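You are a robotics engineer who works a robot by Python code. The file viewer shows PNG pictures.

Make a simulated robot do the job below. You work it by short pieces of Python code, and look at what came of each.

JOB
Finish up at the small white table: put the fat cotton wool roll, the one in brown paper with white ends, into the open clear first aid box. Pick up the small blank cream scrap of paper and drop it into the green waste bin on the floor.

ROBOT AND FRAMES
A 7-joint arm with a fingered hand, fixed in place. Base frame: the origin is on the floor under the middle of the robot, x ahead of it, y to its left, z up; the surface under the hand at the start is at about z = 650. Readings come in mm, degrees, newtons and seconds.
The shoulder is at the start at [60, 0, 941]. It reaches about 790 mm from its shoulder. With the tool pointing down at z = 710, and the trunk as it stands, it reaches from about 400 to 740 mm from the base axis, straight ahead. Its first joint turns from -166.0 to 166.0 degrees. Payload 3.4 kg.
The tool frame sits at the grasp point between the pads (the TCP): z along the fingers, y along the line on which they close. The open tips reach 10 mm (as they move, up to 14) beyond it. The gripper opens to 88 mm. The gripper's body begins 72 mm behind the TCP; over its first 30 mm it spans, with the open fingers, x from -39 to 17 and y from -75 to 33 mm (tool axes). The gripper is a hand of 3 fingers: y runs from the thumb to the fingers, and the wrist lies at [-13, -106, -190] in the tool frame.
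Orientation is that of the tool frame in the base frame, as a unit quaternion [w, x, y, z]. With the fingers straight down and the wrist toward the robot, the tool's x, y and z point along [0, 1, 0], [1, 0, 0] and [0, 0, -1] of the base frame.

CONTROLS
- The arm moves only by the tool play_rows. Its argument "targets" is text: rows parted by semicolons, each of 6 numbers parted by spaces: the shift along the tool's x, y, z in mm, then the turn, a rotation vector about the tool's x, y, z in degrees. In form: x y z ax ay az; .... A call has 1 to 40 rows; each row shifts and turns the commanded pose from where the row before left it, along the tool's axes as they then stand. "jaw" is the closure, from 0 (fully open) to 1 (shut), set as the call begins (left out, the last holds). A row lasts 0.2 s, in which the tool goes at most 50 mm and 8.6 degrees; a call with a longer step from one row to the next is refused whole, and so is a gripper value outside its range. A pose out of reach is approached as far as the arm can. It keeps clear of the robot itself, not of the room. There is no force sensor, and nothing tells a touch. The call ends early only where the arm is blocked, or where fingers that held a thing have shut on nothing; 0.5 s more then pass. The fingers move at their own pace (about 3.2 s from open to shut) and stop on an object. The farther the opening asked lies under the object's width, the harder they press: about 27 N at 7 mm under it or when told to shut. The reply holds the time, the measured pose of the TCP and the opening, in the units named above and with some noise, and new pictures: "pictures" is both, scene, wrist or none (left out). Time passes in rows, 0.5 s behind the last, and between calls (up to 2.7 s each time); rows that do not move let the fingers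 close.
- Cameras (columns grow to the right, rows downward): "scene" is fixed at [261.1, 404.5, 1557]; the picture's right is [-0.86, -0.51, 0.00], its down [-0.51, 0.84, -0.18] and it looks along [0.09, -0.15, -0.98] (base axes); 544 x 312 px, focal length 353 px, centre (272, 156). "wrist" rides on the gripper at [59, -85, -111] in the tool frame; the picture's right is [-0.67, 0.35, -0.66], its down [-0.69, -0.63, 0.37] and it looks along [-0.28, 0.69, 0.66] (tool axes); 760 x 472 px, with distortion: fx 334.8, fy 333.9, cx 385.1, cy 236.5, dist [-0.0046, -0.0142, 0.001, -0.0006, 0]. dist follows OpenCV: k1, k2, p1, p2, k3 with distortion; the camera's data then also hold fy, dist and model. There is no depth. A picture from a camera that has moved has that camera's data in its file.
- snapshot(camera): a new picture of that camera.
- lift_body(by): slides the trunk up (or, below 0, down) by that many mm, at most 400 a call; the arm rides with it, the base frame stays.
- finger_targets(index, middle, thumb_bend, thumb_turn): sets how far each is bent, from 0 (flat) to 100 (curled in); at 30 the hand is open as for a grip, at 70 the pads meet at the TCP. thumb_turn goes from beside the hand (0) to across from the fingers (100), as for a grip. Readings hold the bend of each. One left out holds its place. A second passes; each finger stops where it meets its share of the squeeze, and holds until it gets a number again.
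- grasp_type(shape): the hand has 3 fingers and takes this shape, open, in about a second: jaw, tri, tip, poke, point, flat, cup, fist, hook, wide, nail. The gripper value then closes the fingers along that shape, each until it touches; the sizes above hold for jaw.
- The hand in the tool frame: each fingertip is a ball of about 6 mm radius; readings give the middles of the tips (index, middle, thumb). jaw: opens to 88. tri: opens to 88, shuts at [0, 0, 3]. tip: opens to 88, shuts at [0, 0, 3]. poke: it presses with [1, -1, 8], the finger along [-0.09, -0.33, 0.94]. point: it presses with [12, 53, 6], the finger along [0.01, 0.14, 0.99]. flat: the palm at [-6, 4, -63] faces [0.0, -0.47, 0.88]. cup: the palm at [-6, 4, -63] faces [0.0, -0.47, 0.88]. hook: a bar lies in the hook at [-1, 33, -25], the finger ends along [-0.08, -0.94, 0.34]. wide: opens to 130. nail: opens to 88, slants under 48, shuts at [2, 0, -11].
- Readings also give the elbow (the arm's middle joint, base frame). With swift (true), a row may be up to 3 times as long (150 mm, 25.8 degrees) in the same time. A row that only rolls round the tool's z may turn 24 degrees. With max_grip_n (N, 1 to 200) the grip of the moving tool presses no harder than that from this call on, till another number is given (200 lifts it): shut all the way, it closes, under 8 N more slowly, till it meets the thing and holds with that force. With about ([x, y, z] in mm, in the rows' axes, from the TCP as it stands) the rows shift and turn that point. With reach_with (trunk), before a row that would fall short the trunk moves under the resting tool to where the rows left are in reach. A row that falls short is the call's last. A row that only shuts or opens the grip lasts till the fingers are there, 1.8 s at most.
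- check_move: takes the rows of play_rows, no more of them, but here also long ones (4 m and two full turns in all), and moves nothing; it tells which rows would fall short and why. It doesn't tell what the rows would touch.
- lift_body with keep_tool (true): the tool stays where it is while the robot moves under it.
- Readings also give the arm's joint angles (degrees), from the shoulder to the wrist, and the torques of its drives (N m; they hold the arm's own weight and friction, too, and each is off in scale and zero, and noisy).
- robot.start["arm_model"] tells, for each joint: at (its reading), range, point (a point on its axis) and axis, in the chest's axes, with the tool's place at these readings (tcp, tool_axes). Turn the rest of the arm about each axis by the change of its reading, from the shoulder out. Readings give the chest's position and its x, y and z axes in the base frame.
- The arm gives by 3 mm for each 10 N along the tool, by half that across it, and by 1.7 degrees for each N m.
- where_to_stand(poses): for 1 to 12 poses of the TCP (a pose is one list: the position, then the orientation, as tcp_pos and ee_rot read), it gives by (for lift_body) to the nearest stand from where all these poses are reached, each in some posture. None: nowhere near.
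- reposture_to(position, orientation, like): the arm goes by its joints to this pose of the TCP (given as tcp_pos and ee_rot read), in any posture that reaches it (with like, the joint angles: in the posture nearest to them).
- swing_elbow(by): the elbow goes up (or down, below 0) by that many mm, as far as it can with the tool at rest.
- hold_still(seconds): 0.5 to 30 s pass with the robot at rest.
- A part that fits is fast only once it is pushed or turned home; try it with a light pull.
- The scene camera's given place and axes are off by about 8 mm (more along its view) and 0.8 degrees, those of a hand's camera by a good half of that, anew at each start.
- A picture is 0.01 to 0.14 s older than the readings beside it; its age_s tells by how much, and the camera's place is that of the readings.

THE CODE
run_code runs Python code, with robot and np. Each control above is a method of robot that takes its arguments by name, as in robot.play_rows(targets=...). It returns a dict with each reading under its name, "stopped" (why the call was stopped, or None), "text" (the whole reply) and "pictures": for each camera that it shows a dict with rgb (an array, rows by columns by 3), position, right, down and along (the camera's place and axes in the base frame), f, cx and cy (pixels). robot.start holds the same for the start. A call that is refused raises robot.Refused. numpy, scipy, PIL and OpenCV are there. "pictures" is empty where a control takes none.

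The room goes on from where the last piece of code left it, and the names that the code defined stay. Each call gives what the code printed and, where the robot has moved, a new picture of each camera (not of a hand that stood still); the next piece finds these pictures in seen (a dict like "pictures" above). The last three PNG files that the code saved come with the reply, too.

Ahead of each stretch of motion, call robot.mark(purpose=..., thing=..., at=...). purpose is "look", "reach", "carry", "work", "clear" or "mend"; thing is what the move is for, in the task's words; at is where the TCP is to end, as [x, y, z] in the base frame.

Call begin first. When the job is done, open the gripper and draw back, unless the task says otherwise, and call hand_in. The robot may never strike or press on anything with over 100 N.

Request:
begin()

```text
The code runs in /workdir/runs/start0.
t: 0.0
tcp_pos: [449.6, 120.5, 948.2]
ee_rot: [0.0, 0.707, 0.707, -0.001]
opening: 87.9
shape: jaw
bend: [30.0, 30.0, 30.0, 97.0]
fingertips: [[5.2, 49.6, 2.9], [-9.4, 49.9, 3.1], [-0.2, -49.1, 1.2]]
joint angles: [-23.4, -8.0, -2.7, 116.5, -20.7, 38.1, 33.2]
joint torques: [0.25, -5.07, 1.18, -7.58, -0.1, -0.31, 0.06]
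elbow: [58.3, -1.3, 1201.2]
trunk travel left (down, up): [-414.0, 176.0]
chest position: [-1.3, 0.9, 939.6]
chest axes: [[1.0, 0.0004, 0.0005], [-0.0004, 1.0, -0.0007], [-0.0005, 0.0007, 1.0]]
at 0 s; pictures: scene, wrist
```

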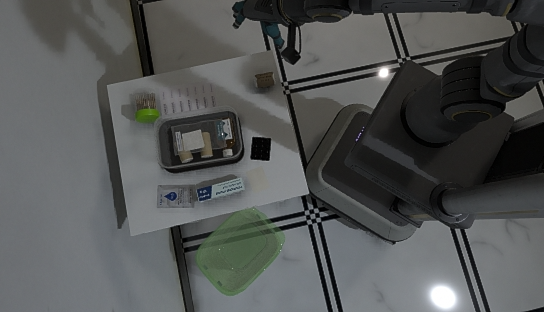

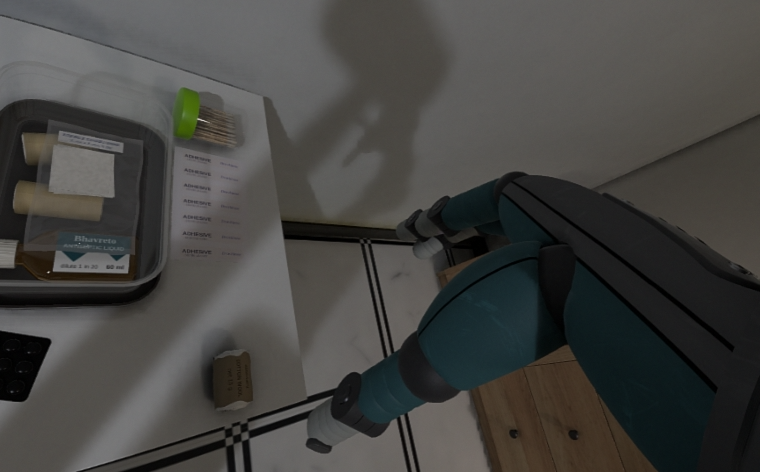

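```python
from PIL import Image
import cv2
print(robot.start.keys())
for k,v in robot.start.items():
    if k not in('pictures','text'): print(k,v)
for c,p in robot.start['pictures'].items():
    print(c,{k:v for k,v in p.items() if k!='rgb'})
def up(p,box,s,name,gain=1.5):
    a=p['rgb'] if isinstance(p,dict) else p
    x0,y0,x1,y1=box
    a=np.clip(a[y0:y1,x0:x1].astype(float)*gain,0,255).astype(np.uint8)
    Image.fromarray(cv2.resize(a,None,fx=s,fy=s,interpolation=cv2.INTER_CUBIC)).save(name)
S0=robot.start['pictures']['scene'];W0=robot.start['pictures']['wrist']
up(S0,(90,30,330,310),4,'s.png')
up(W0,(0,0,400,472),2.5,'w.png',1.8)
```

```text
dict_keys(['stopped', 'text', 't', 'tcp_pos', 'ee_rot', 'opening', 'shape', 'bend', 'fingertips', 'joint angles', 'joint torques', 'elbow', 'trunk travel left (down, up)', 'chest position', 'chest axes', 'pictures', 'arm_model'])
stopped None
t 0.0
tcp_pos [449.6, 120.5, 948.2]
ee_rot [0.0, 0.707, 0.707, -0.001]
opening 87.9
shape jaw
bend [30.0, 30.0, 30.0, 97.0]
fingertips [[5.2, 49.6, 2.9], [-9.4, 49.9, 3.1], [-0.2, -49.1, 1.2]]
joint angles [-23.4, -8.0, -2.7, 116.5, -20.7, 38.1, 33.2]
joint torques [0.25, -5.07, 1.18, -7.58, -0.1, -0.31, 0.06]
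elbow [58.3, -1.3, 1201.2]
trunk travel left (down, up) [-414.0, 176.0]
chest position [-1.3, 0.9, 939.6]
chest axes [[1.0, 0.0004, 0.0005], [-0.0004, 1.0, -0.0007], [-0.0005, 0.0007, 1.0]]
arm_model {'at': [-23.44, -8.02, -2.67, 116.51, -20.74, 38.13, 33.22], 'range': [[-164.0, 164.0], [-84.0, 118.0], [-147.0, 147.0], [2.0, 147.0], [-164.0, 164.0], [-115.0, 115.0], [-172.0, 172.0]], 'point': [[60.4, -0.5, -153.2], [60.5, -0.6, 0.3], [50.5, -5.0, 77.7], [59.0, -3.2, 262.9], [157.3, 34.1, 263.8], [344.4, 105.7, 196.7], [386.5, 105.7, 140.8]], 'axis': [[-0.0005, 0.0007, -1.0], [-0.3978, 0.9175, 0.0008], [-0.1275, -0.0562, 0.9903], [-0.3551, 0.9348, 0.0073], [0.8856, 0.3389, -0.3176], [-0.4381, 0.8366, -0.3289], [0.6013, 0.0008, -0.799]], 'slides': [False, False, False, False, False, False, False], 'tcp': [450.2, 118.5, 6.9], 'tool_axes': [[-0.0004, 1.0, 0.0007], [1.0, 0.0004, -0.0006], [-0.0006, 0.0007, -1.0]]}
scene {'position': array([ 261.1,  404.5, 1557. ]), 'right': array([-0.8576, -0.5143,  0.    ]), 'down': array([-0.5062,  0.8439, -0.1777]), 'along': array([ 0.0914, -0.1524, -0.9841]), 'f': 353.4, 'cx': 272.0, 'cy': 156.0, 'age_s': 0.037}
wrist {'position': array([ 365.3,  177.8, 1057.5]), 'right': array([ 0.3493, -0.6692,  0.6558]), 'down': array([-0.6284, -0.6865, -0.3659]), 'along': array([ 0.6951, -0.2843, -0.6603]), 'f': 334.8, 'cx': 385.1, 'cy': 236.5, 'fy': 333.9, 'dist': array([-0.0046, -0.0142,  0.001 , -0.0006,  0.    ]), 'model': 'radial', 'age_s': 0.037}
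at 0 s; pictures: s.png, w.png
```

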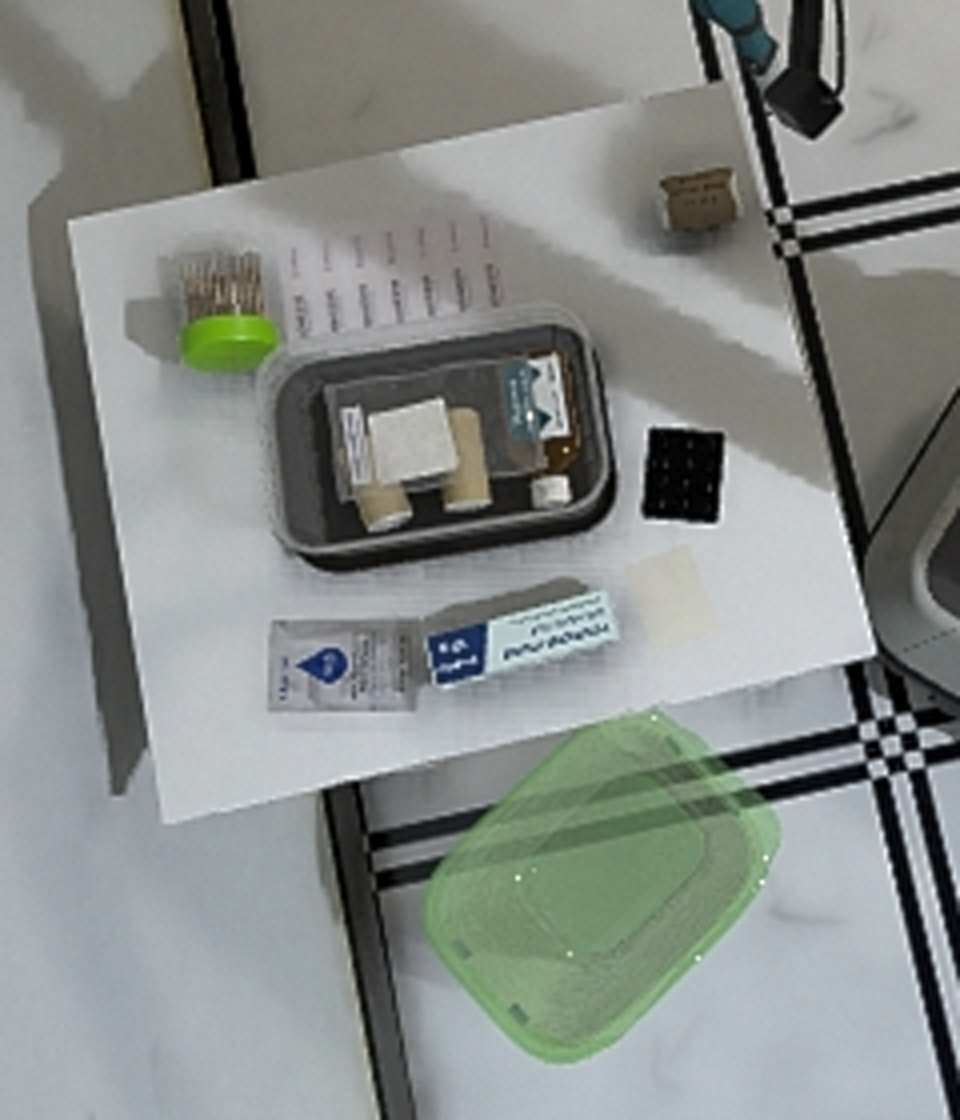

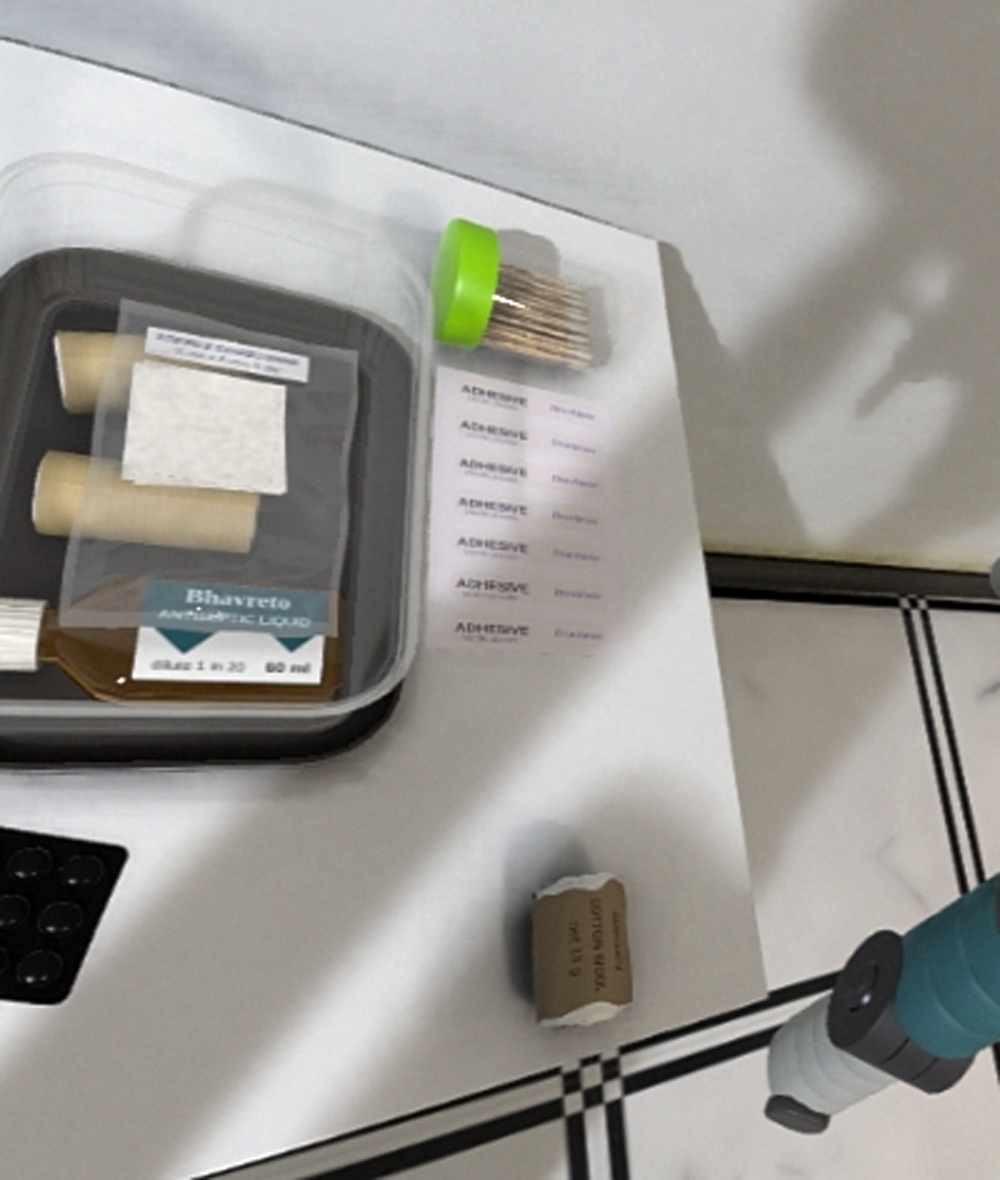

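```python
from scipy.spatial.transform import Rotation as Rot
def ray(p,u,v):
    if 'dist' in p:
        K=np.array([[p['f'],0,p['cx']],[0,p['fy'],p['cy']],[0,0,1]])
        x,y=cv2.undistortPoints(np.array([[[u,v]]],float),K,np.array(p['dist'])).ravel()
    else: x,y=(u-p['cx'])/p['f'],(v-p['cy'])/p['f']
    d=np.array(p['along'])+x*np.array(p['right'])+y*np.array(p['down'])
    return np.array(p['position']),d/np.linalg.norm(d)
def onz(p,u,v,z):
    o,d=ray(p,u,v);return o+d*(z-o[2])/d[2]
def tri(*obs):
    A=np.zeros((3,3));b=np.zeros(3);rs=[]
    for p,u,v in obs:
        o,d=ray(p,u,v);M=np.eye(3)-np.outer(d,d);A+=M;b+=M@o;rs.append((o,M))
    X=np.linalg.solve(A,b)
    return X.round(1),[round(float(np.linalg.norm(M@(X-o))),1) for o,M in rs]
def proj(p,X):
    X=np.atleast_2d(X)-np.array(p['position'])
    c=np.stack([X@p['right'],X@p['down'],X@p['along']],1)
    K=np.array([[p['f'],0,p['cx']],[0,p.get('fy',p['f']),p['cy']],[0,0,1]])
    return cv2.projectPoints(c,np.zeros(3),np.zeros(3),K,np.array(p.get('dist',np.zeros(5)),float))[0][:,0]
np.set_printoptions(suppress=True,precision=2)
s=lambda x,y:(S0,90+(x+.5)/4-.5,30+(y+.5)/4-.5)
w=lambda x,y:(W0,(x+.5)/2.5-.5,(y+.5)/2.5-.5)
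print('corner near',tri(s(724,80),w(767,996)))
print('corner far',tri(s(68,220),w(659,241)))
print('roll',tri(s(700,200),w(580,950)))
print('blister',tri(s(647,426),w(129,848)),tri(s(725,430),w(66,1003)))
print('gauze',tri(s(444,397),w(286,386)),tri(s(458,468),w(286,492)),tri(s(369,411),w(286,386)),tri(s(444,397),w(286,492)),tri(s(458,468),w(123,480)),tri(s(378,484),w(134,363)))
print('label',tri(s(558,353),w(322,683)),tri(s(571,434),w(133,680)))
print('cap',tri(s(551,492),w(10,633)))
for n,q in dict(c1=(724,80),c2=(68,220),c3=(165,824),c4=(875,655),p1=(625,567),p2=(686,545),p3=(720,625),p4=(660,651)).items(): print(n,onz(*s(*q),650))
for n,q in dict(b1=(650,708),b2=(780,830),b3=(560,1062),b4=(422,915)).items(): print(n,onz(*s(*q),250),onz(*s(*q),300))
snaps=[robot.snapshot(camera='scene') for i in range(8)]
print(snaps[0].keys())
Savg=np.mean([x['pictures']['scene']['rgb'].astype(float) for x in snaps],0)
up(Savg,(220,130,310,220),10,'s.png',1.5)
up(Savg,(140,60,290,190),7,'s2.png',1.7)
up(W0,(190,330,280,430),9,'w.png',2)
```

```text
corner near (array([492.9,   6. , 664. ]), [11.4, 11.4])
corner far (array([846.2, 323. , 626.2]), [1.2, 1.2])
roll (array([503.9,  39.3, 489.5]), [4.0, 4.0])
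blister (array([418.3, 237. , 607.3]), [8.6, 8.6]) (array([369.6, 212.3, 619.7]), [8.9, 8.9])
gauze (array([524.3, 306.1, 734.7]), [6.2, 6.2]) (array([544.6, 322.8, 590.2]), [17.9, 17.9]) (array([574.7, 334.1, 658.2]), [4.3, 4.3]) (array([541.2, 299.6, 650. ]), [3.5, 3.5]) (array([505.1, 334.9, 651.3]), [5.1, 5.1]) (array([542.6, 371.3, 654.1]), [5.7, 5.7])
label (array([495.1, 232.4, 635.5]), [4.7, 4.7]) (array([455.2, 275.5, 642.3]), [5.8, 5.8])
cap (array([445.6, 314.7, 637.3]), [6.8, 6.8])
c1 [501.94  10.34 650.  ]
c2 [830.2 325.9 650. ]
c3 [544.34 619.81 650.  ]
c4 [215.51 299.51 650.  ]
p1 [382.52 333.48 650.  ]
p2 [356.15 300.88 650.  ]
p3 [310.46 334.05 650.  ]
p4 [334.81 368.08 650.  ]
b1 [347.99 401.15 250.  ] [344.67 401.28 300.  ]
b2 [190.4  433.77 250.  ] [193.11 432.65 300.  ]
b3 [254.84 703.94 250.  ] [255.08 692.49 300.  ]
b4 [426.83 661.89 250.  ] [420.49 652.05 300.  ]
dict_keys(['stopped', 'text', 'taken', 'pictures'])
at 0 s; pictures: s.png, s2.png, w.png
```

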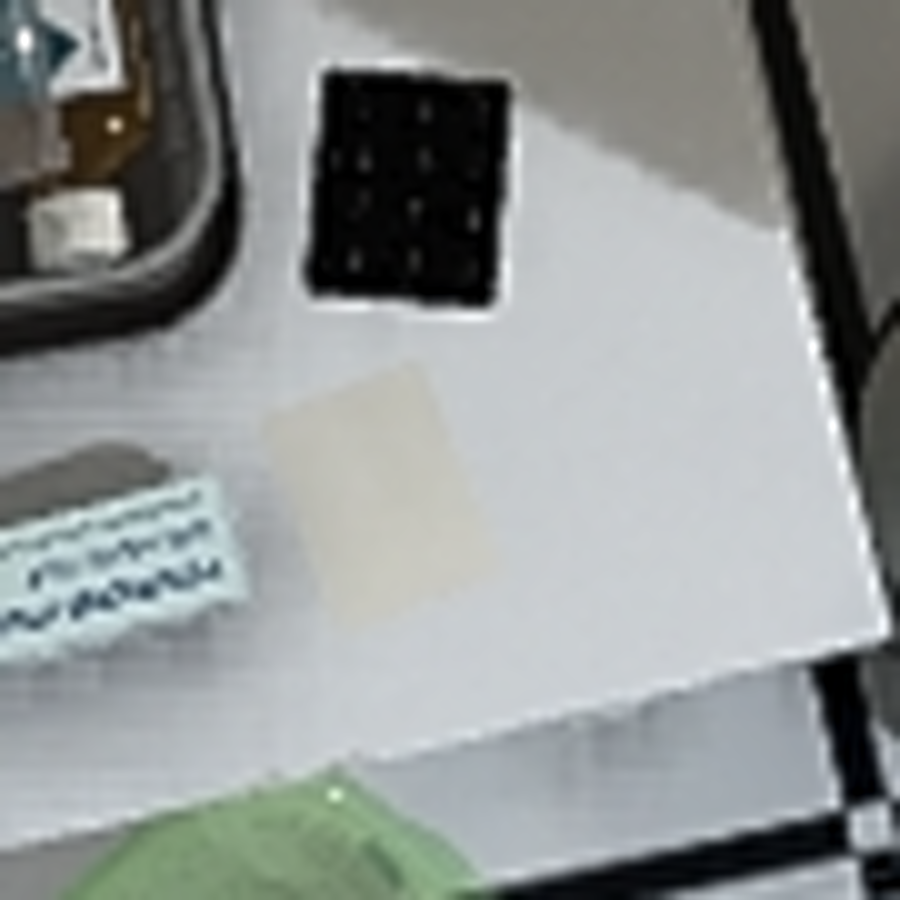

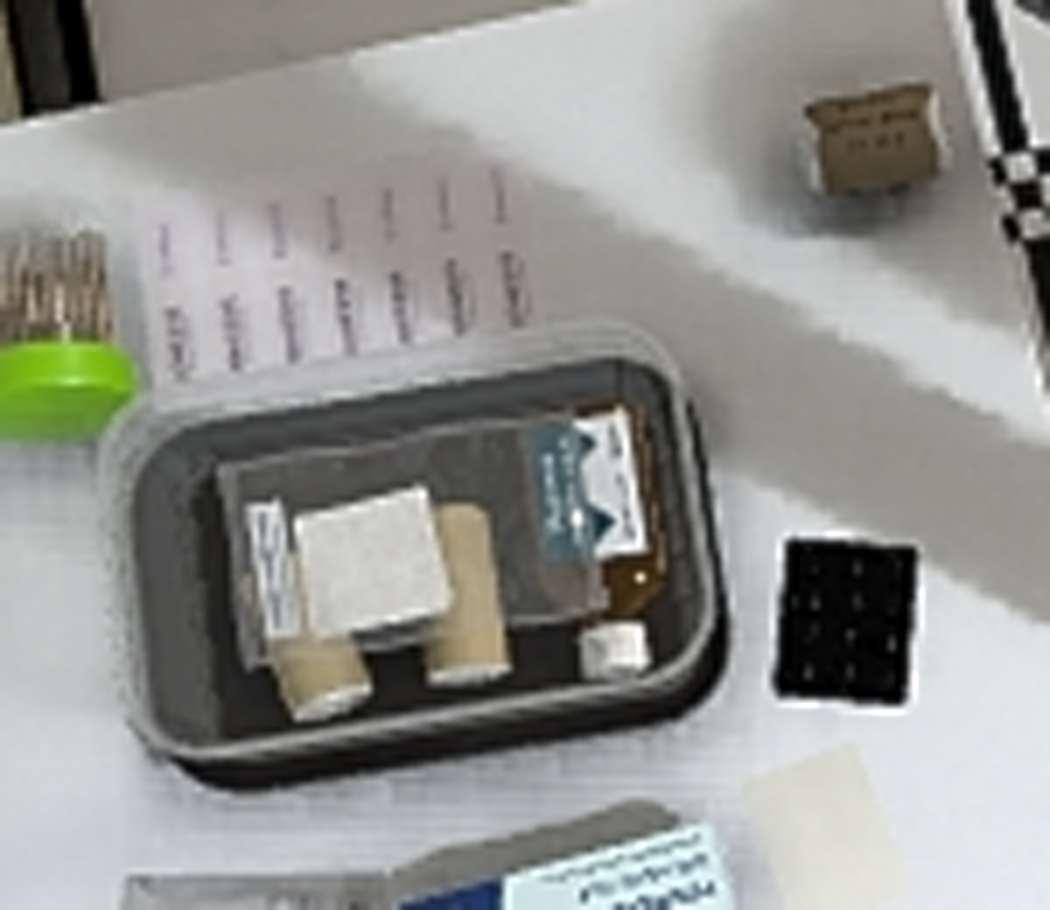

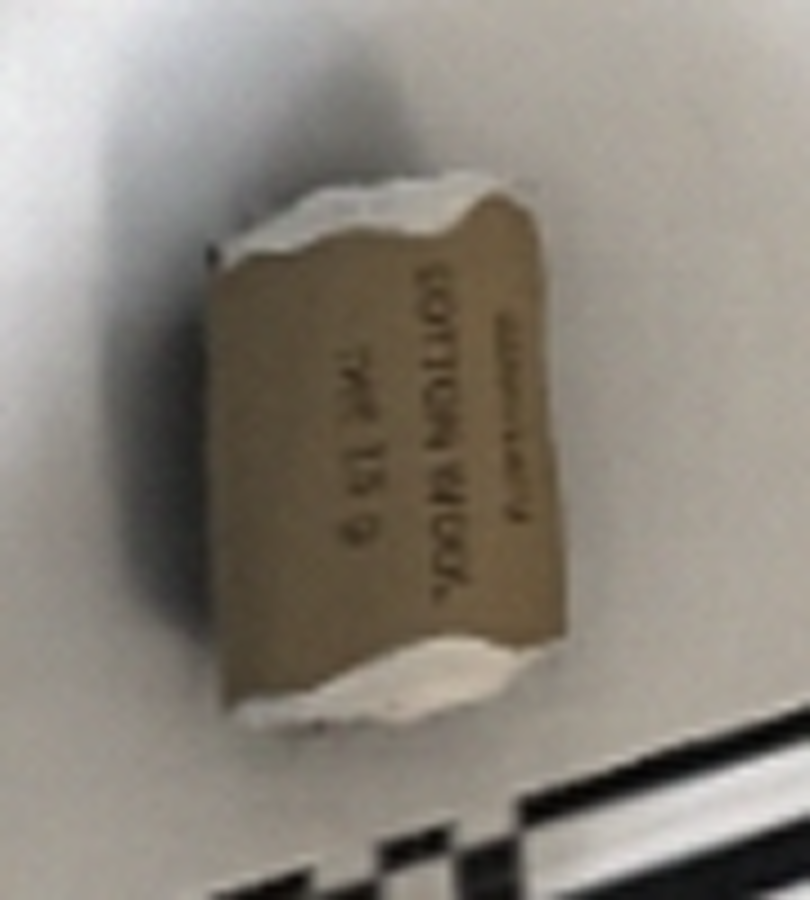

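```python
def RofQ(q): return Rot.from_quat([q[1],q[2],q[3],q[0]]).as_matrix()
def QofR(R):
    q=Rot.from_matrix(R).as_quat();return [float(q[3]),float(q[0]),float(q[1]),float(q[2])]
def tips(r): return np.array(r['tcp_pos'])+np.array(r['fingertips'])@RofQ(r['ee_rot']).T
def draw(p,pts,box,sc,name,gain=1.8,img=None):
    up(p if img is None else img,box,sc,name,gain)
    im=np.array(Image.open(name))
    for u,v in proj(p,np.array(pts,float)):
        cv2.circle(im,(int((u+.5-box[0])*sc),int((v+.5-box[1])*sc)),4,(255,0,0),-1)
    Image.fromarray(im).save(name)
T=tips(robot.start)
draw(W0,T,(270,170,520,472),3.5,'w.png',2.2)
draw(S0,list(T)+[W0['position']],(220,0,330,80),9,'s.png',2,Savg)
for z in (630,650,668):
  print(z,[onz(W0,190+x/9,330+y/9,z) for x,y in [(210,255),(540,215),(225,710),(567,635),(385,450)]])
for z in (630,650):
  print(z,onz(*w(767,996),z),onz(*w(659,241),z),onz(*w(0,37),z),onz(*w(200,1175),z))
  print([onz(*s(*q),z) for q in [(724,80),(68,220),(165,824),(875,655)]])
```

```text
630 [array([473.31, 105.59, 630.  ]), array([500.38,  74.16, 630.  ]), array([434.32,  70.01, 630.  ]), array([461.59,  38.77, 630.  ]), array([466.86,  72.63, 630.  ])]
650 [array([468.26, 108.96, 650.  ]), array([494.06,  79.01, 650.  ]), array([431.09,  75.05, 650.  ]), array([457.08,  45.27, 650.  ]), array([462.11,  77.55, 650.  ])]
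668 [array([463.71, 112.  , 668.  ]), array([488.37,  83.37, 668.  ]), array([428.19,  79.59, 668.  ]), array([453.03,  51.13, 668.  ]), array([457.84,  81.98, 668.  ])]
630 [498.4  -20.35 630.  ] [843.24 321.03 630.  ] [617.98 543.35 630.  ] [341.4  136.58 630.  ]
[array([507.25,   1.65, 630.  ]), array([842.74, 324.17, 630.  ]), array([550.58, 624.56, 630.  ]), array([214.51, 297.2 , 630.  ])]
650 [492.17 -11.08 650.  ] [820.88 314.33 650.  ] [606.16 526.25 650.  ] [342.52 138.51 650.  ]
[array([501.94,  10.34, 650.  ]), array([830.2, 325.9, 650. ]), array([544.34, 619.81, 650.  ]), array([215.51, 299.51, 650.  ])]
at 0 s; pictures: w.png, s.png
```

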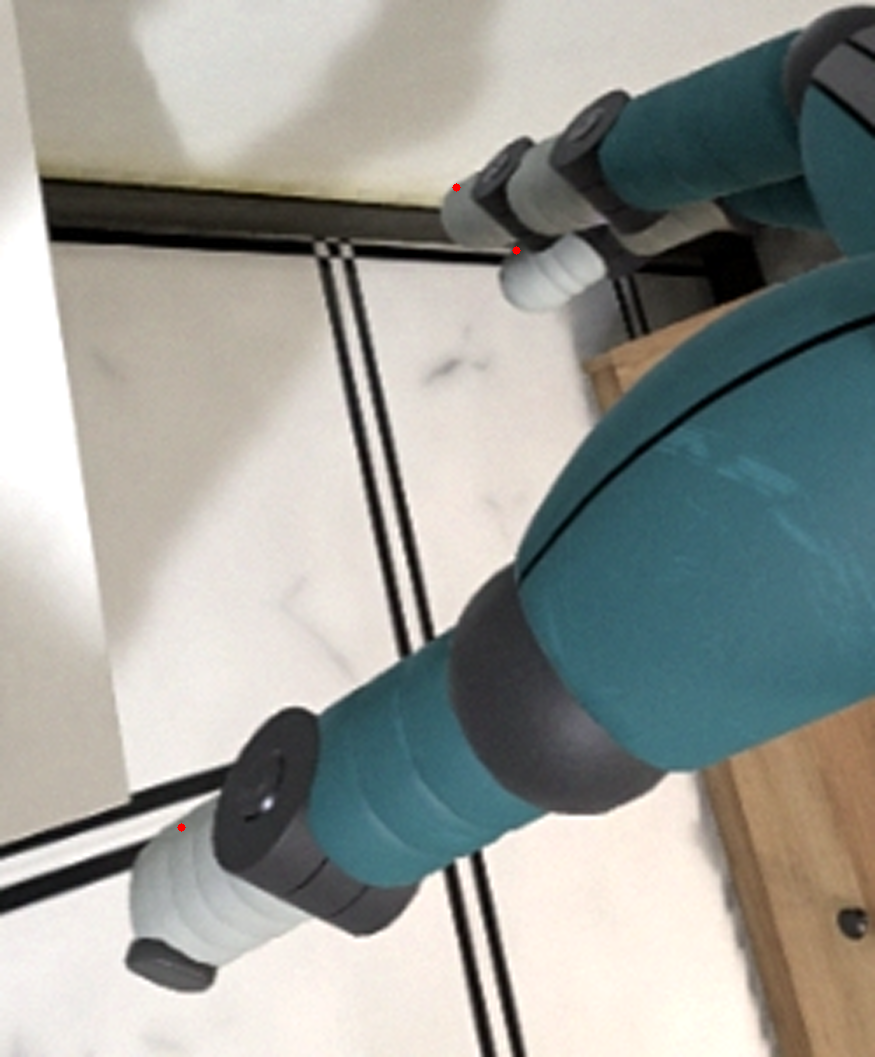

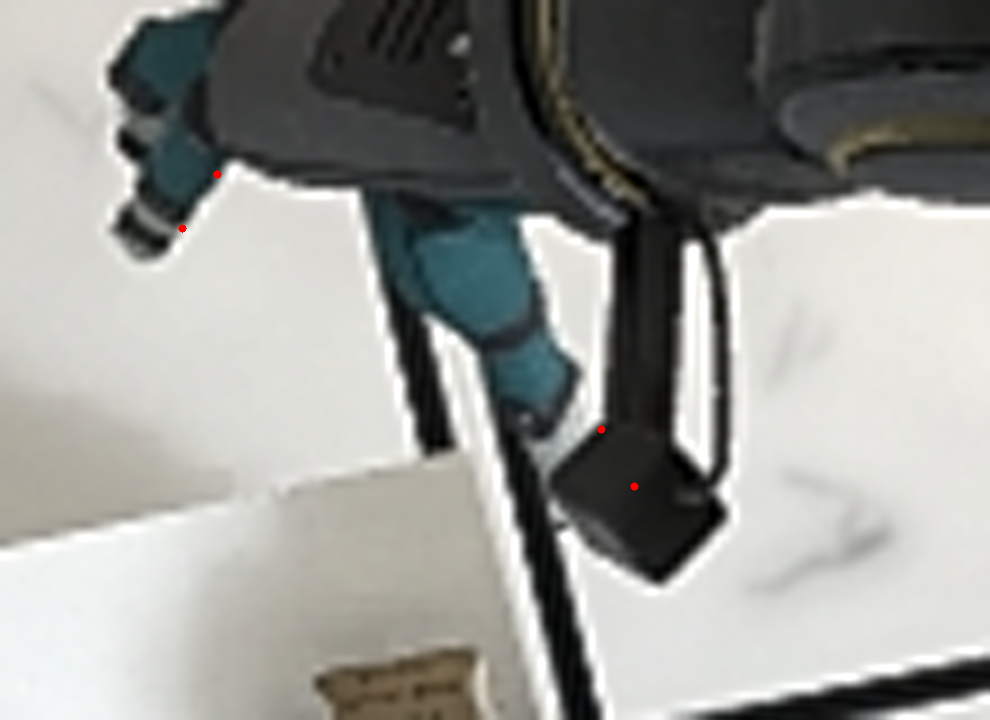

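```python
from scipy.spatial.transform import Slerp
R0=np.array([[0,1,0],[1,0,0],[0,0,-1]],float).T
def Ryaw(a): return Rot.from_euler('z',a,degrees=True).as_matrix()@R0
cmd={'p':np.array([450.,120.,948.]),'R':R0.copy()}
log=[]
def plan(wps,v=35,wmax=7,ease=True,start=None):
    st=start or cmd
    P=[st['p']]+[np.array(p,float) for p,_ in wps]; Rs=[st['R']]
    for _,R in wps: Rs.append(Rs[-1] if R is None else R)
    d=[max(np.linalg.norm(P[i+1]-P[i])/v,np.degrees(Rot.from_matrix(Rs[i].T@Rs[i+1]).magnitude())/wmax,1e-3) for i in range(len(wps))]
    c=np.r_[0,np.cumsum(d)];n=int(np.ceil(c[-1]+(1.4 if ease and c[-1]>1.5 else 0)))
    wts=np.ones(n)
    if ease and n>=3: wts[0]=wts[-1]=0.45
    if ease and n>=6: wts[1]=wts[-2]=0.85
    ts=np.cumsum(wts)/wts.sum()*c[-1];ts[-1]=c[-1]
    sl=Slerp(c,Rot.from_matrix(np.array(Rs)))
    return [(np.array([np.interp(t,c,np.array(P)[:,k]) for k in range(3)]),sl(t).as_matrix()) for t in ts]
def rows(poses,start=None):
    st=start or cmd;p,R=st['p'],st['R'];out=[]
    for q,Q in poses:
        out.append(' '.join('%.3f'%x for x in np.r_[R.T@(q-p),np.degrees(Rot.from_matrix(R.T@Q).as_rotvec())]));p,R=q,Q
    return '; '.join(out)
def show(r):
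    print({k:r.get(k) for k in ('stopped','t','tcp_pos','ee_rot','opening','bend','fingertips','joint angles','joint torques','elbow')})
def play(poses,**kw):
    r=robot.play_rows(targets=rows(poses),**kw)
    cmd['p'],cmd['R']=poses[-1]
    log.append(r);show(r)
    print('err',np.array(r['tcp_pos'])-cmd['p'],np.degrees(Rot.from_matrix(RofQ(r['ee_rot'])@cmd['R'].T).as_rotvec()))
    return r
def go(wps,v=35,wmax=7,**kw): return play(plan(wps,v,wmax),**kw)
def chk(wps): print(robot.check_move(targets=rows([(np.array(p,float),R) for p,R in wps]))['text'])
Rg=Ryaw(-48)
chk([((461,85,760),Rg),((461,85,660),Rg),((461,85,790),Rg),((520,275,790),Rg),((520,275,690),Rg)])
```

```text
every row is in reach
fingertips at the last pose, as now bent (base frame): [[556.0, 241.0, 688.0], [546.0, 231.0, 687.0], [486.0, 311.0, 689.0]]
at 0 s; pictures: scene, wrist
```

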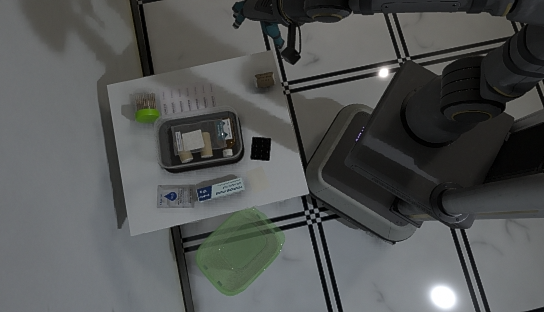

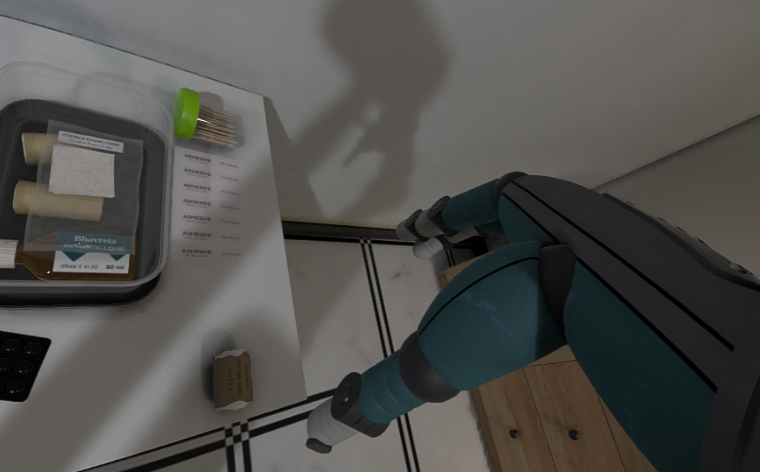

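```python
def avgsnap(cam,n=6):
    ps=[robot.snapshot(camera=cam)['pictures'][cam] for i in range(n)]
    p=dict(ps[0]);p['rgb']=np.mean([x['rgb'].astype(float) for x in ps],0)
    for k in('position','right','down','along'): p[k]=np.mean([x[k] for x in ps],0)
    return p
W0a=avgsnap('wrist');S0a=avgsnap('scene',12)
print(W0a['position'],W0['position'])
robot.mark(purpose='reach',thing='cotton wool roll',at=[461,85,665])
r=go([((461,85,745),Rg)],v=32,pictures='both')
W1=avgsnap('wrist');S1=avgsnap('scene')
up(W1,(0,0,760,472),2,'w.png',2)
```

```text
[ 365.3  177.8 1057.5] [ 365.3  177.8 1057.5]
{'stopped': None, 't': 3.0, 'tcp_pos': [459.9, 83.7, 744.2], 'ee_rot': [0.0, 0.934, 0.357, 0.0], 'opening': 87.8, 'bend': [30.0, 30.0, 30.0, 97.0], 'fingertips': [[5.2, 49.6, 2.9], [-9.4, 49.9, 3.1], [-0.2, -49.1, 1.2]], 'joint angles': [-26.0, 25.0, -0.5, 118.0, -58.6, 42.1, 120.7], 'joint torques': [0.53, -8.47, 0.83, -5.54, -0.19, 0.27, -0.03], 'elbow': [187.0, 61.3, 1162.6]}
err [-1.1 -1.3 -0.8] [ 0.    0.   -0.16]
at 3 s; pictures: scene, wrist, w.png
```

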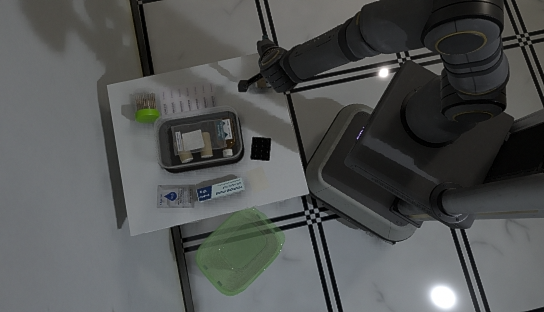

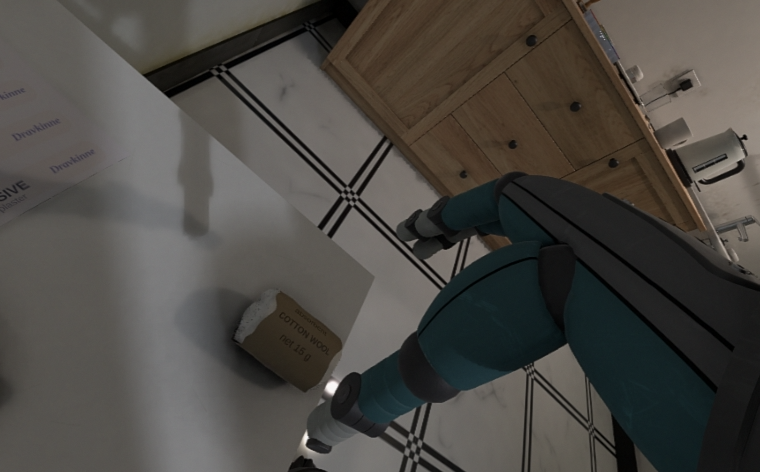

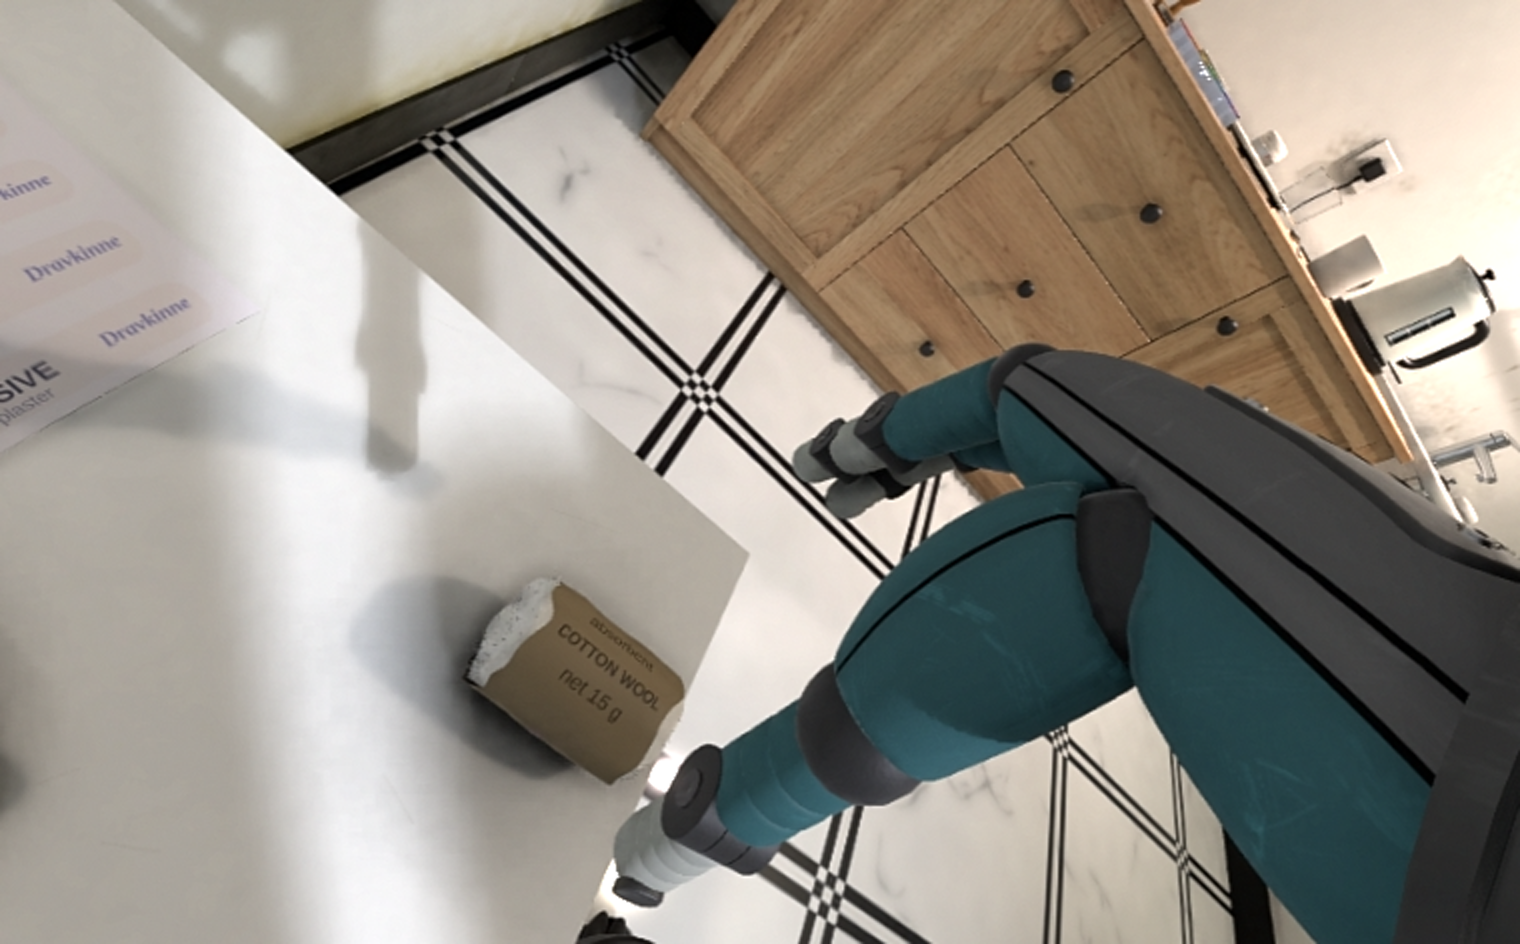

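```python
up(W0a,(0,0,760,472),2,'w.png',2.2)
up(S0a,(0,0,544,312),3,'s.png',1.7)
up(W0a,(160,200,330,472),5,'w2.png',2.2)
```

```text
at 3 s; pictures: w.png, s.png, w2.png
```

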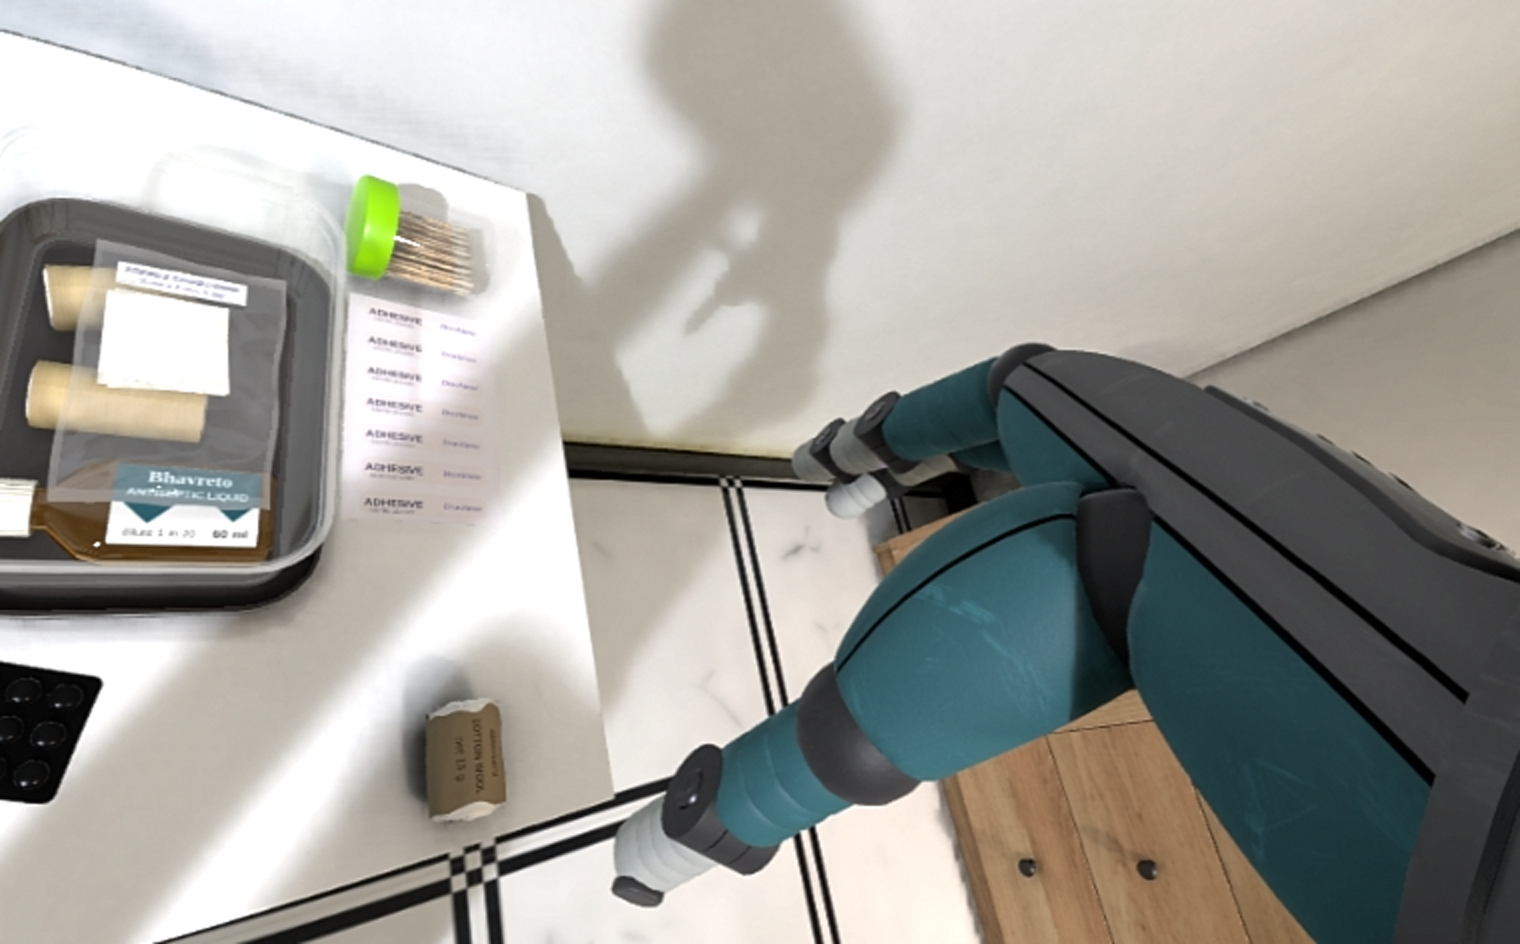

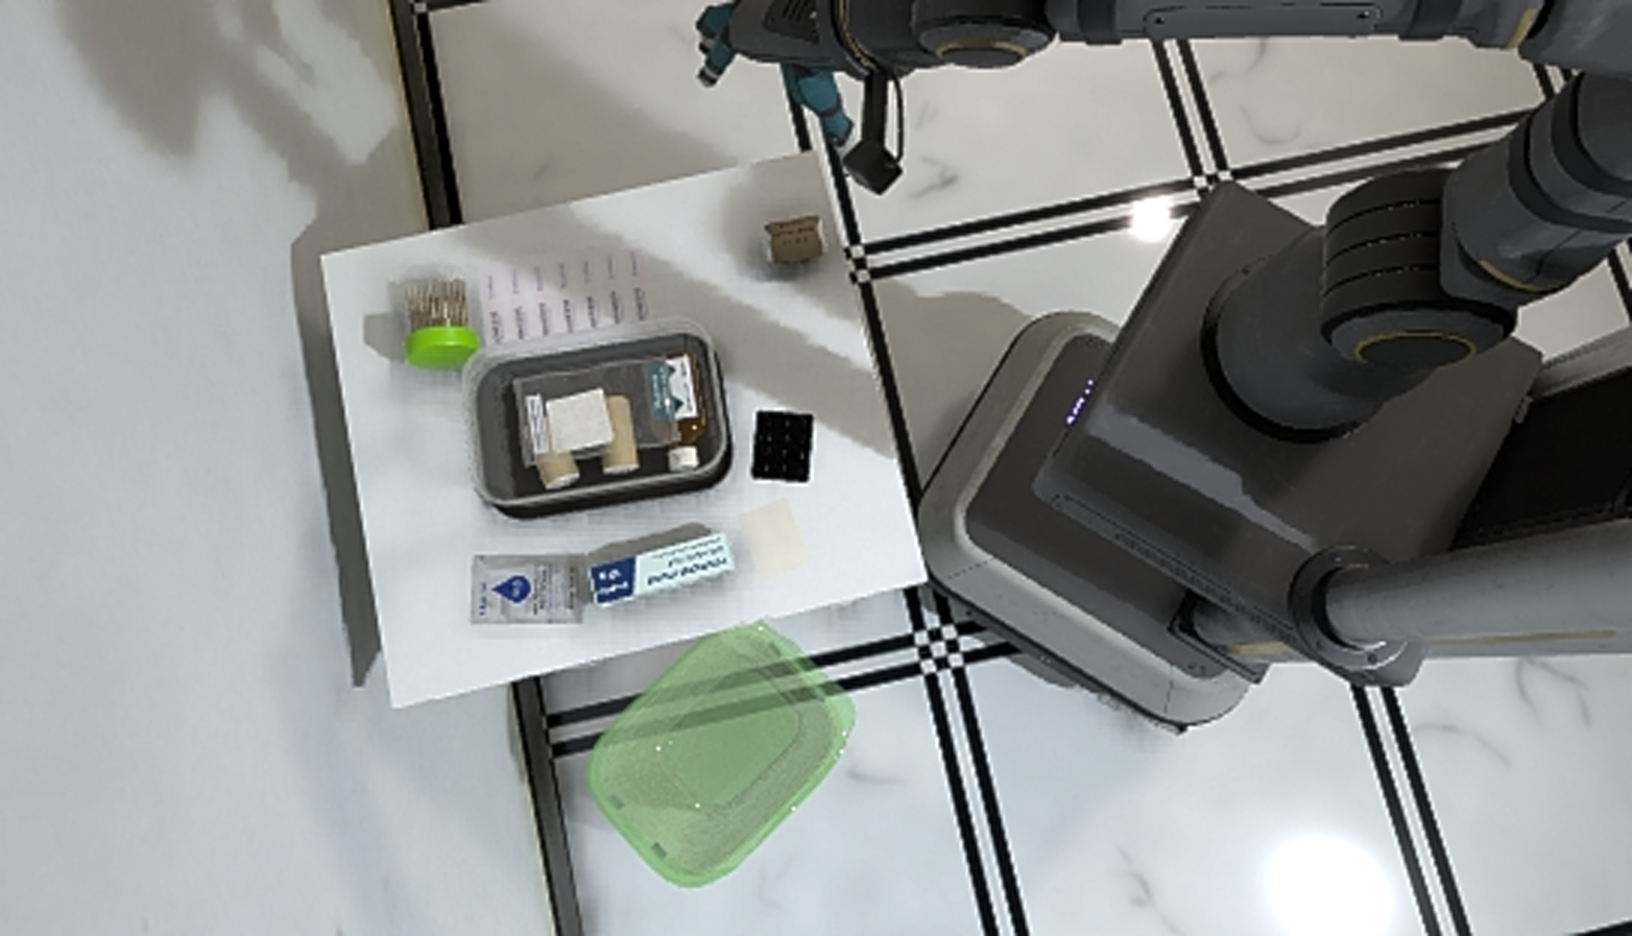

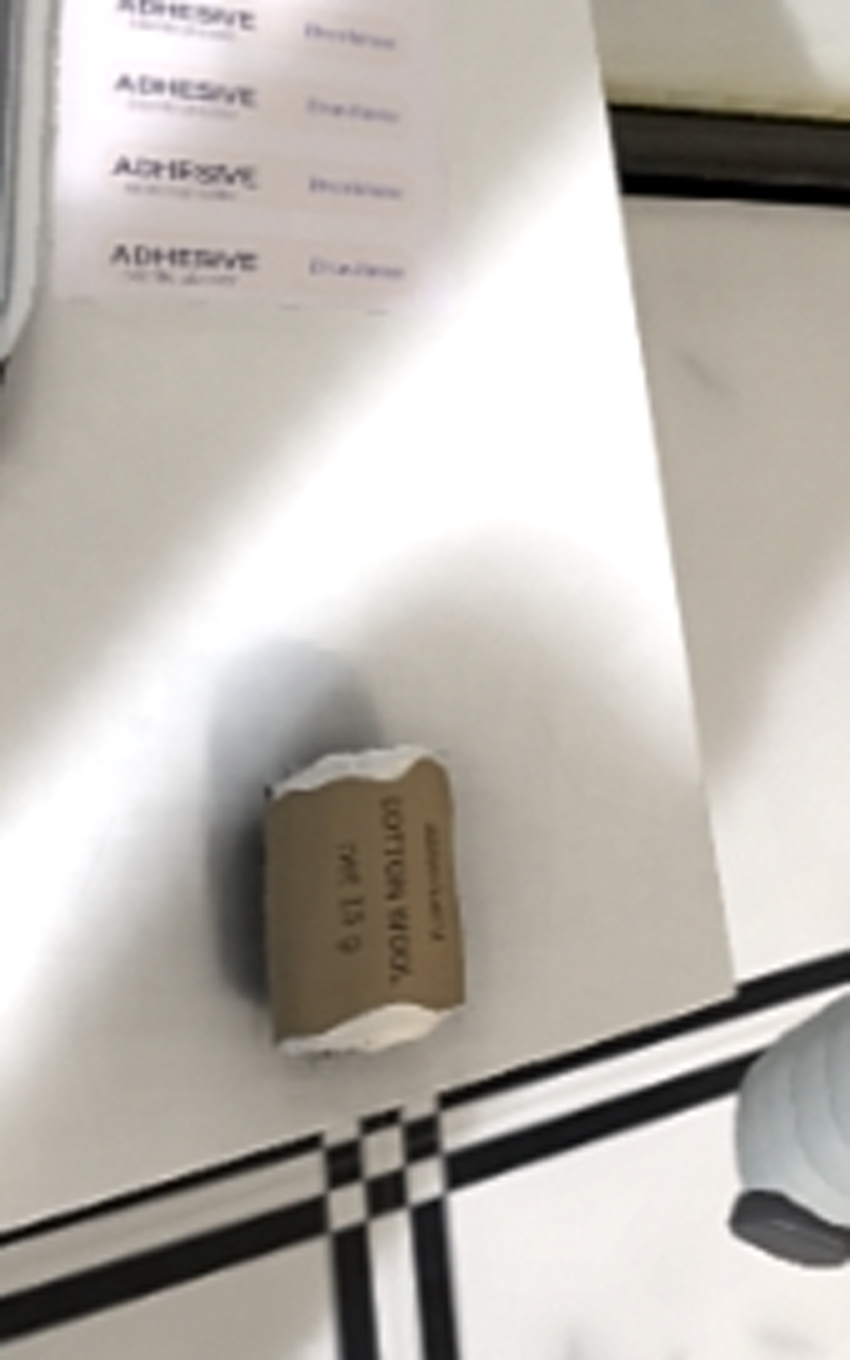

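```python
from scipy.optimize import least_squares
def Z(x,y,sc,x0=0,y0=0): return (x0+(x+.5)/sc-.5,y0+(y+.5)/sc-.5)
views={'S':S0a,'W0':W0a,'W1':W1}
z5=lambda x,y:Z(x,y,5,160,200); z2=lambda x,y:Z(x,y,2); z3=lambda x,y:Z(x,y,3); z4=lambda x,y:Z(x,y,4,90,30); z25=lambda x,y:Z(x,y,2.5)
F={ # name: (kind, obs)
'c1':('T',{'S':z4(724,80),'W0':z5(736,995),'W1':z2(749,553)}),
'c2':('T',{'S':z4(68,220),'W0':z2(527,193)}),
'E':('T',{'W0':z5(249,262),'W1':z2(48,370)}),
'D1':('T',{'W0':z5(357,269),'W1':z2(145,321),'S':z3(634,264)}),
'D2':('T',{'W0':z5(355,188),'W1':z2(73,257),'S':z3(610,268)}),
'D7':('T',{'W0':z2(457,329),'S':z3(491,287)}),
'bl1':('T',{'S':z4(647,426),'W0':z25(131,847)}),
'bl2':('T',{'S':z4(726,430),'W0':z25(66,1006)}),
'A':('F',{'W0':z5(382,1151),'S':z3(858,263)}),
'B':('F',{'W0':z2(731,483),'W1':z2(440,143),'S':z3(421,7)}),
'mark':('F',{'W0':z2(802,547),'W1':z2(572,178)}),
'k1':('',{'W0':z2(1027,868),'W1':z2(927,349)}),
'k2':('',{'W0':z2(1147,869),'W1':z2(1025,289)}),
'pl':('',{'W0':z2(876,549),'W1':z2(643,133)}),
'C':('',{'W0':z5(391,806),'W1':z2(565,631)}),
'g':('',{'W0':z5(349,945),'W1':z2(615,714)}),
'L':('',{'W0':z5(396,977),'W1':z2(654,703)}),
'dk':('',{'W0':z5(268,793),'W1':z2(467,677)}),
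'ga1':('',{'S':z4(369,411),'W0':z25(286,386)}),
'ga2':('',{'S':z4(444,397),'W0':z25(286,492)}),
'ga3':('',{'S':z4(458,468),'W0':z25(123,480)}),
'ga4':('',{'S':z4(378,484),'W0':z25(134,363)}),
'lb1':('',{'S':z4(558,353),'W0':z25(322,683)}),
'lb2':('',{'S':z4(571,434),'W0':z25(133,680)}),
}
del F['B'][1]['S']
known=[('W0',T[0],Z(472,213,3.5,270,170),2.5),('W0',T[1],Z(532,279,3.5,270,170),2.5),('W0',T[2],Z(185,905,3.5,270,170),4)]
def corr(p,d,e=None):
    M=np.array([p['right'],p['down'],p['along']]).T
    U,_,Vt=np.linalg.svd(M);M=U@Vt
    pos=np.array(p['position'])+M@d[:3];M=M@Rot.from_rotvec(np.radians(d[3:])).as_matrix()
    if e is not None: pos=pos+e[:3];M=Rot.from_rotvec(np.radians(e[3:])).as_matrix()@M
    q=dict(p);q.update(position=pos,right=M[:,0],down=M[:,1],along=M[:,2]);return q
def BA(verbose=True):
    global dW,dS,ZT,V,PT
    names=list(F);wv=[k for k in views if k[0]=='W']
    X0=[]
    for n in names:
        k,o=F[n];v=list(o)[0]
        X0.append(onz(views[v],*o[v],645 if k=='T' else 0) if k else tri(*[(views[v],*o[v]) for v in o])[0])
    x0=np.r_[np.zeros(12),645,np.zeros(6*len(wv)),np.ravel(X0)]
    def unpack(x):
        V={k:corr(views[k],x[:6],x[13+6*i:19+6*i]) for i,k in enumerate(wv)}
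        V['S']=corr(views['S'],x[6:12]);return V,x[13+6*len(wv):].reshape(-1,3)
    def res(x):
        V,X=unpack(x)
        r=[x[:3]/4,x[3:6]/.45,x[6:9]/np.array([7,7,12]),x[9:12]/.8,x[13:13+6*len(wv)]/np.tile([.6,.6,.6,.1,.1,.1],len(wv))]
        for n,P in zip(names,X):
            k,o=F[n]
            for v in o: r.append((proj(V[v],P)[0]-o[v])/.7)
            if k: r.append([(P[2]-(x[12] if k=='T' else 0))/.7])
        for v,P,uv,sg in known: r.append((proj(V[v],P)[0]-uv)/sg)
        return np.concatenate(r)
    o=least_squares(res,x0,loss='soft_l1',f_scale=2,x_scale='jac')
    x=o.x;dW,dS,ZT=x[:6],x[6:12],x[12];V,X=unpack(x);PT=dict(zip(names,X))
    sd=np.sqrt(np.diag(np.linalg.inv(o.jac.T@o.jac)))
    print('dW',dW,sd[:6],'dS',dS,'ZT',ZT,sd[12],'cost',o.cost)
    if verbose:
        for n in names: print(n,PT[n],{v:(proj(V[v],PT[n])[0]-uv).round(1).tolist() for v,uv in F[n][1].items()})
        for v,P,uv,sg in known: print(proj(V[v],P)[0]-uv)
BA()
```

```text
dW [-0.8  -4.1   5.29 -0.12 -0.33  0.26] [1.08 1.   1.75 0.27 0.24 0.29] dS [14.42 -0.42  5.72  0.5  -0.06 -0.48] ZT 653.2831172627247 2.9803564095601764 cost 11.882621978769922
c1 [493.93  -4.13 653.3 ] {'S': [1.2, -0.5], 'W0': [-0.2, -0.3], 'W1': [-0.0, -0.0]}
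c2 [818.52 314.91 653.2 ] {'S': [0.3, -0.1], 'W0': [0.1, -0.3]}
E [559.44 195.11 653.28] {'W0': [0.2, 0.1], 'W1': [-0.1, 0.0]}
D1 [575.13 177.15 653.29] {'W0': [-0.3, -0.0], 'W1': [0.1, -0.1], 'S': [-0.2, 0.2]}
D2 [591.65 191.08 653.33] {'W0': [0.0, -0.1], 'W1': [0.0, 0.1], 'S': [-0.2, -0.0]}
D7 [671.45 261.56 653.3 ] {'W0': [0.1, 0.0], 'S': [-0.0, 0.2]}
bl1 [410.65 232.65 653.26] {'S': [0.4, -0.1], 'W0': [-0.0, -0.1]}
bl2 [366.05 209.3  653.3 ] {'S': [-0.2, 0.2], 'W0': [0.0, 0.1]}
A [ 521.89 -162.36   -0.  ] {'W0': [0.0, 0.5], 'S': [-1.2, -0.0]}
B [1353.53 -197.53   -0.  ] {'W0': [-0.1, 0.6], 'W1': [-0.1, -0.4]}
mark [1366.46 -429.86   -0.  ] {'W0': [-0.1, 0.5], 'W1': [-0.1, -0.4]}
k1 [  990.04 -1118.87   188.5 ] {'W0': [-0.0, 0.0], 'W1': [-0.0, -0.0]}
k2 [  990.04 -1115.6    433.34] {'W0': [-0.1, 0.2], 'W1': [-0.0, -0.2]}
pl [1543.75 -627.05    8.19] {'W0': [0.0, -0.4], 'W1': [0.2, 0.3]}
C [473.01  99.04 689.26] {'W0': [-0.1, 0.0], 'W1': [0.0, -0.1]}
g [449.31  89.01 687.54] {'W0': [0.1, -0.0], 'W1': [-0.0, 0.0]}
L [449.05  78.05 689.51] {'W0': [0.2, -0.1], 'W1': [-0.1, 0.1]}
dk [469.18 115.28 661.89] {'W0': [0.3, -0.0], 'W1': [-0.1, 0.1]}
ga1 [556.53 323.56 692.88] {'S': [0.3, 0.4], 'W0': [0.2, -0.1]}
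ga2 [524.32 290.58 690.61] {'S': [-0.2, -0.2], 'W0': [-0.1, 0.1]}
ga3 [492.46 323.93 686.82] {'S': [-0.2, -0.1], 'W0': [-0.1, 0.1]}
ga4 [527.77 358.83 685.68] {'S': [0.4, 0.4], 'W0': [0.1, -0.1]}
lb1 [478.45 228.95 689.45] {'S': [-0.1, -0.1], 'W0': [-0.0, 0.0]}
lb2 [445.36 268.37 684.02] {'S': [-0.5, -0.3], 'W0': [-0.1, 0.1]}
[-1.23 -0.44]
[-0.63 -0.97]
[ 0.53 -1.18]
at 3 s; pictures: none, as the robot has not moved
```

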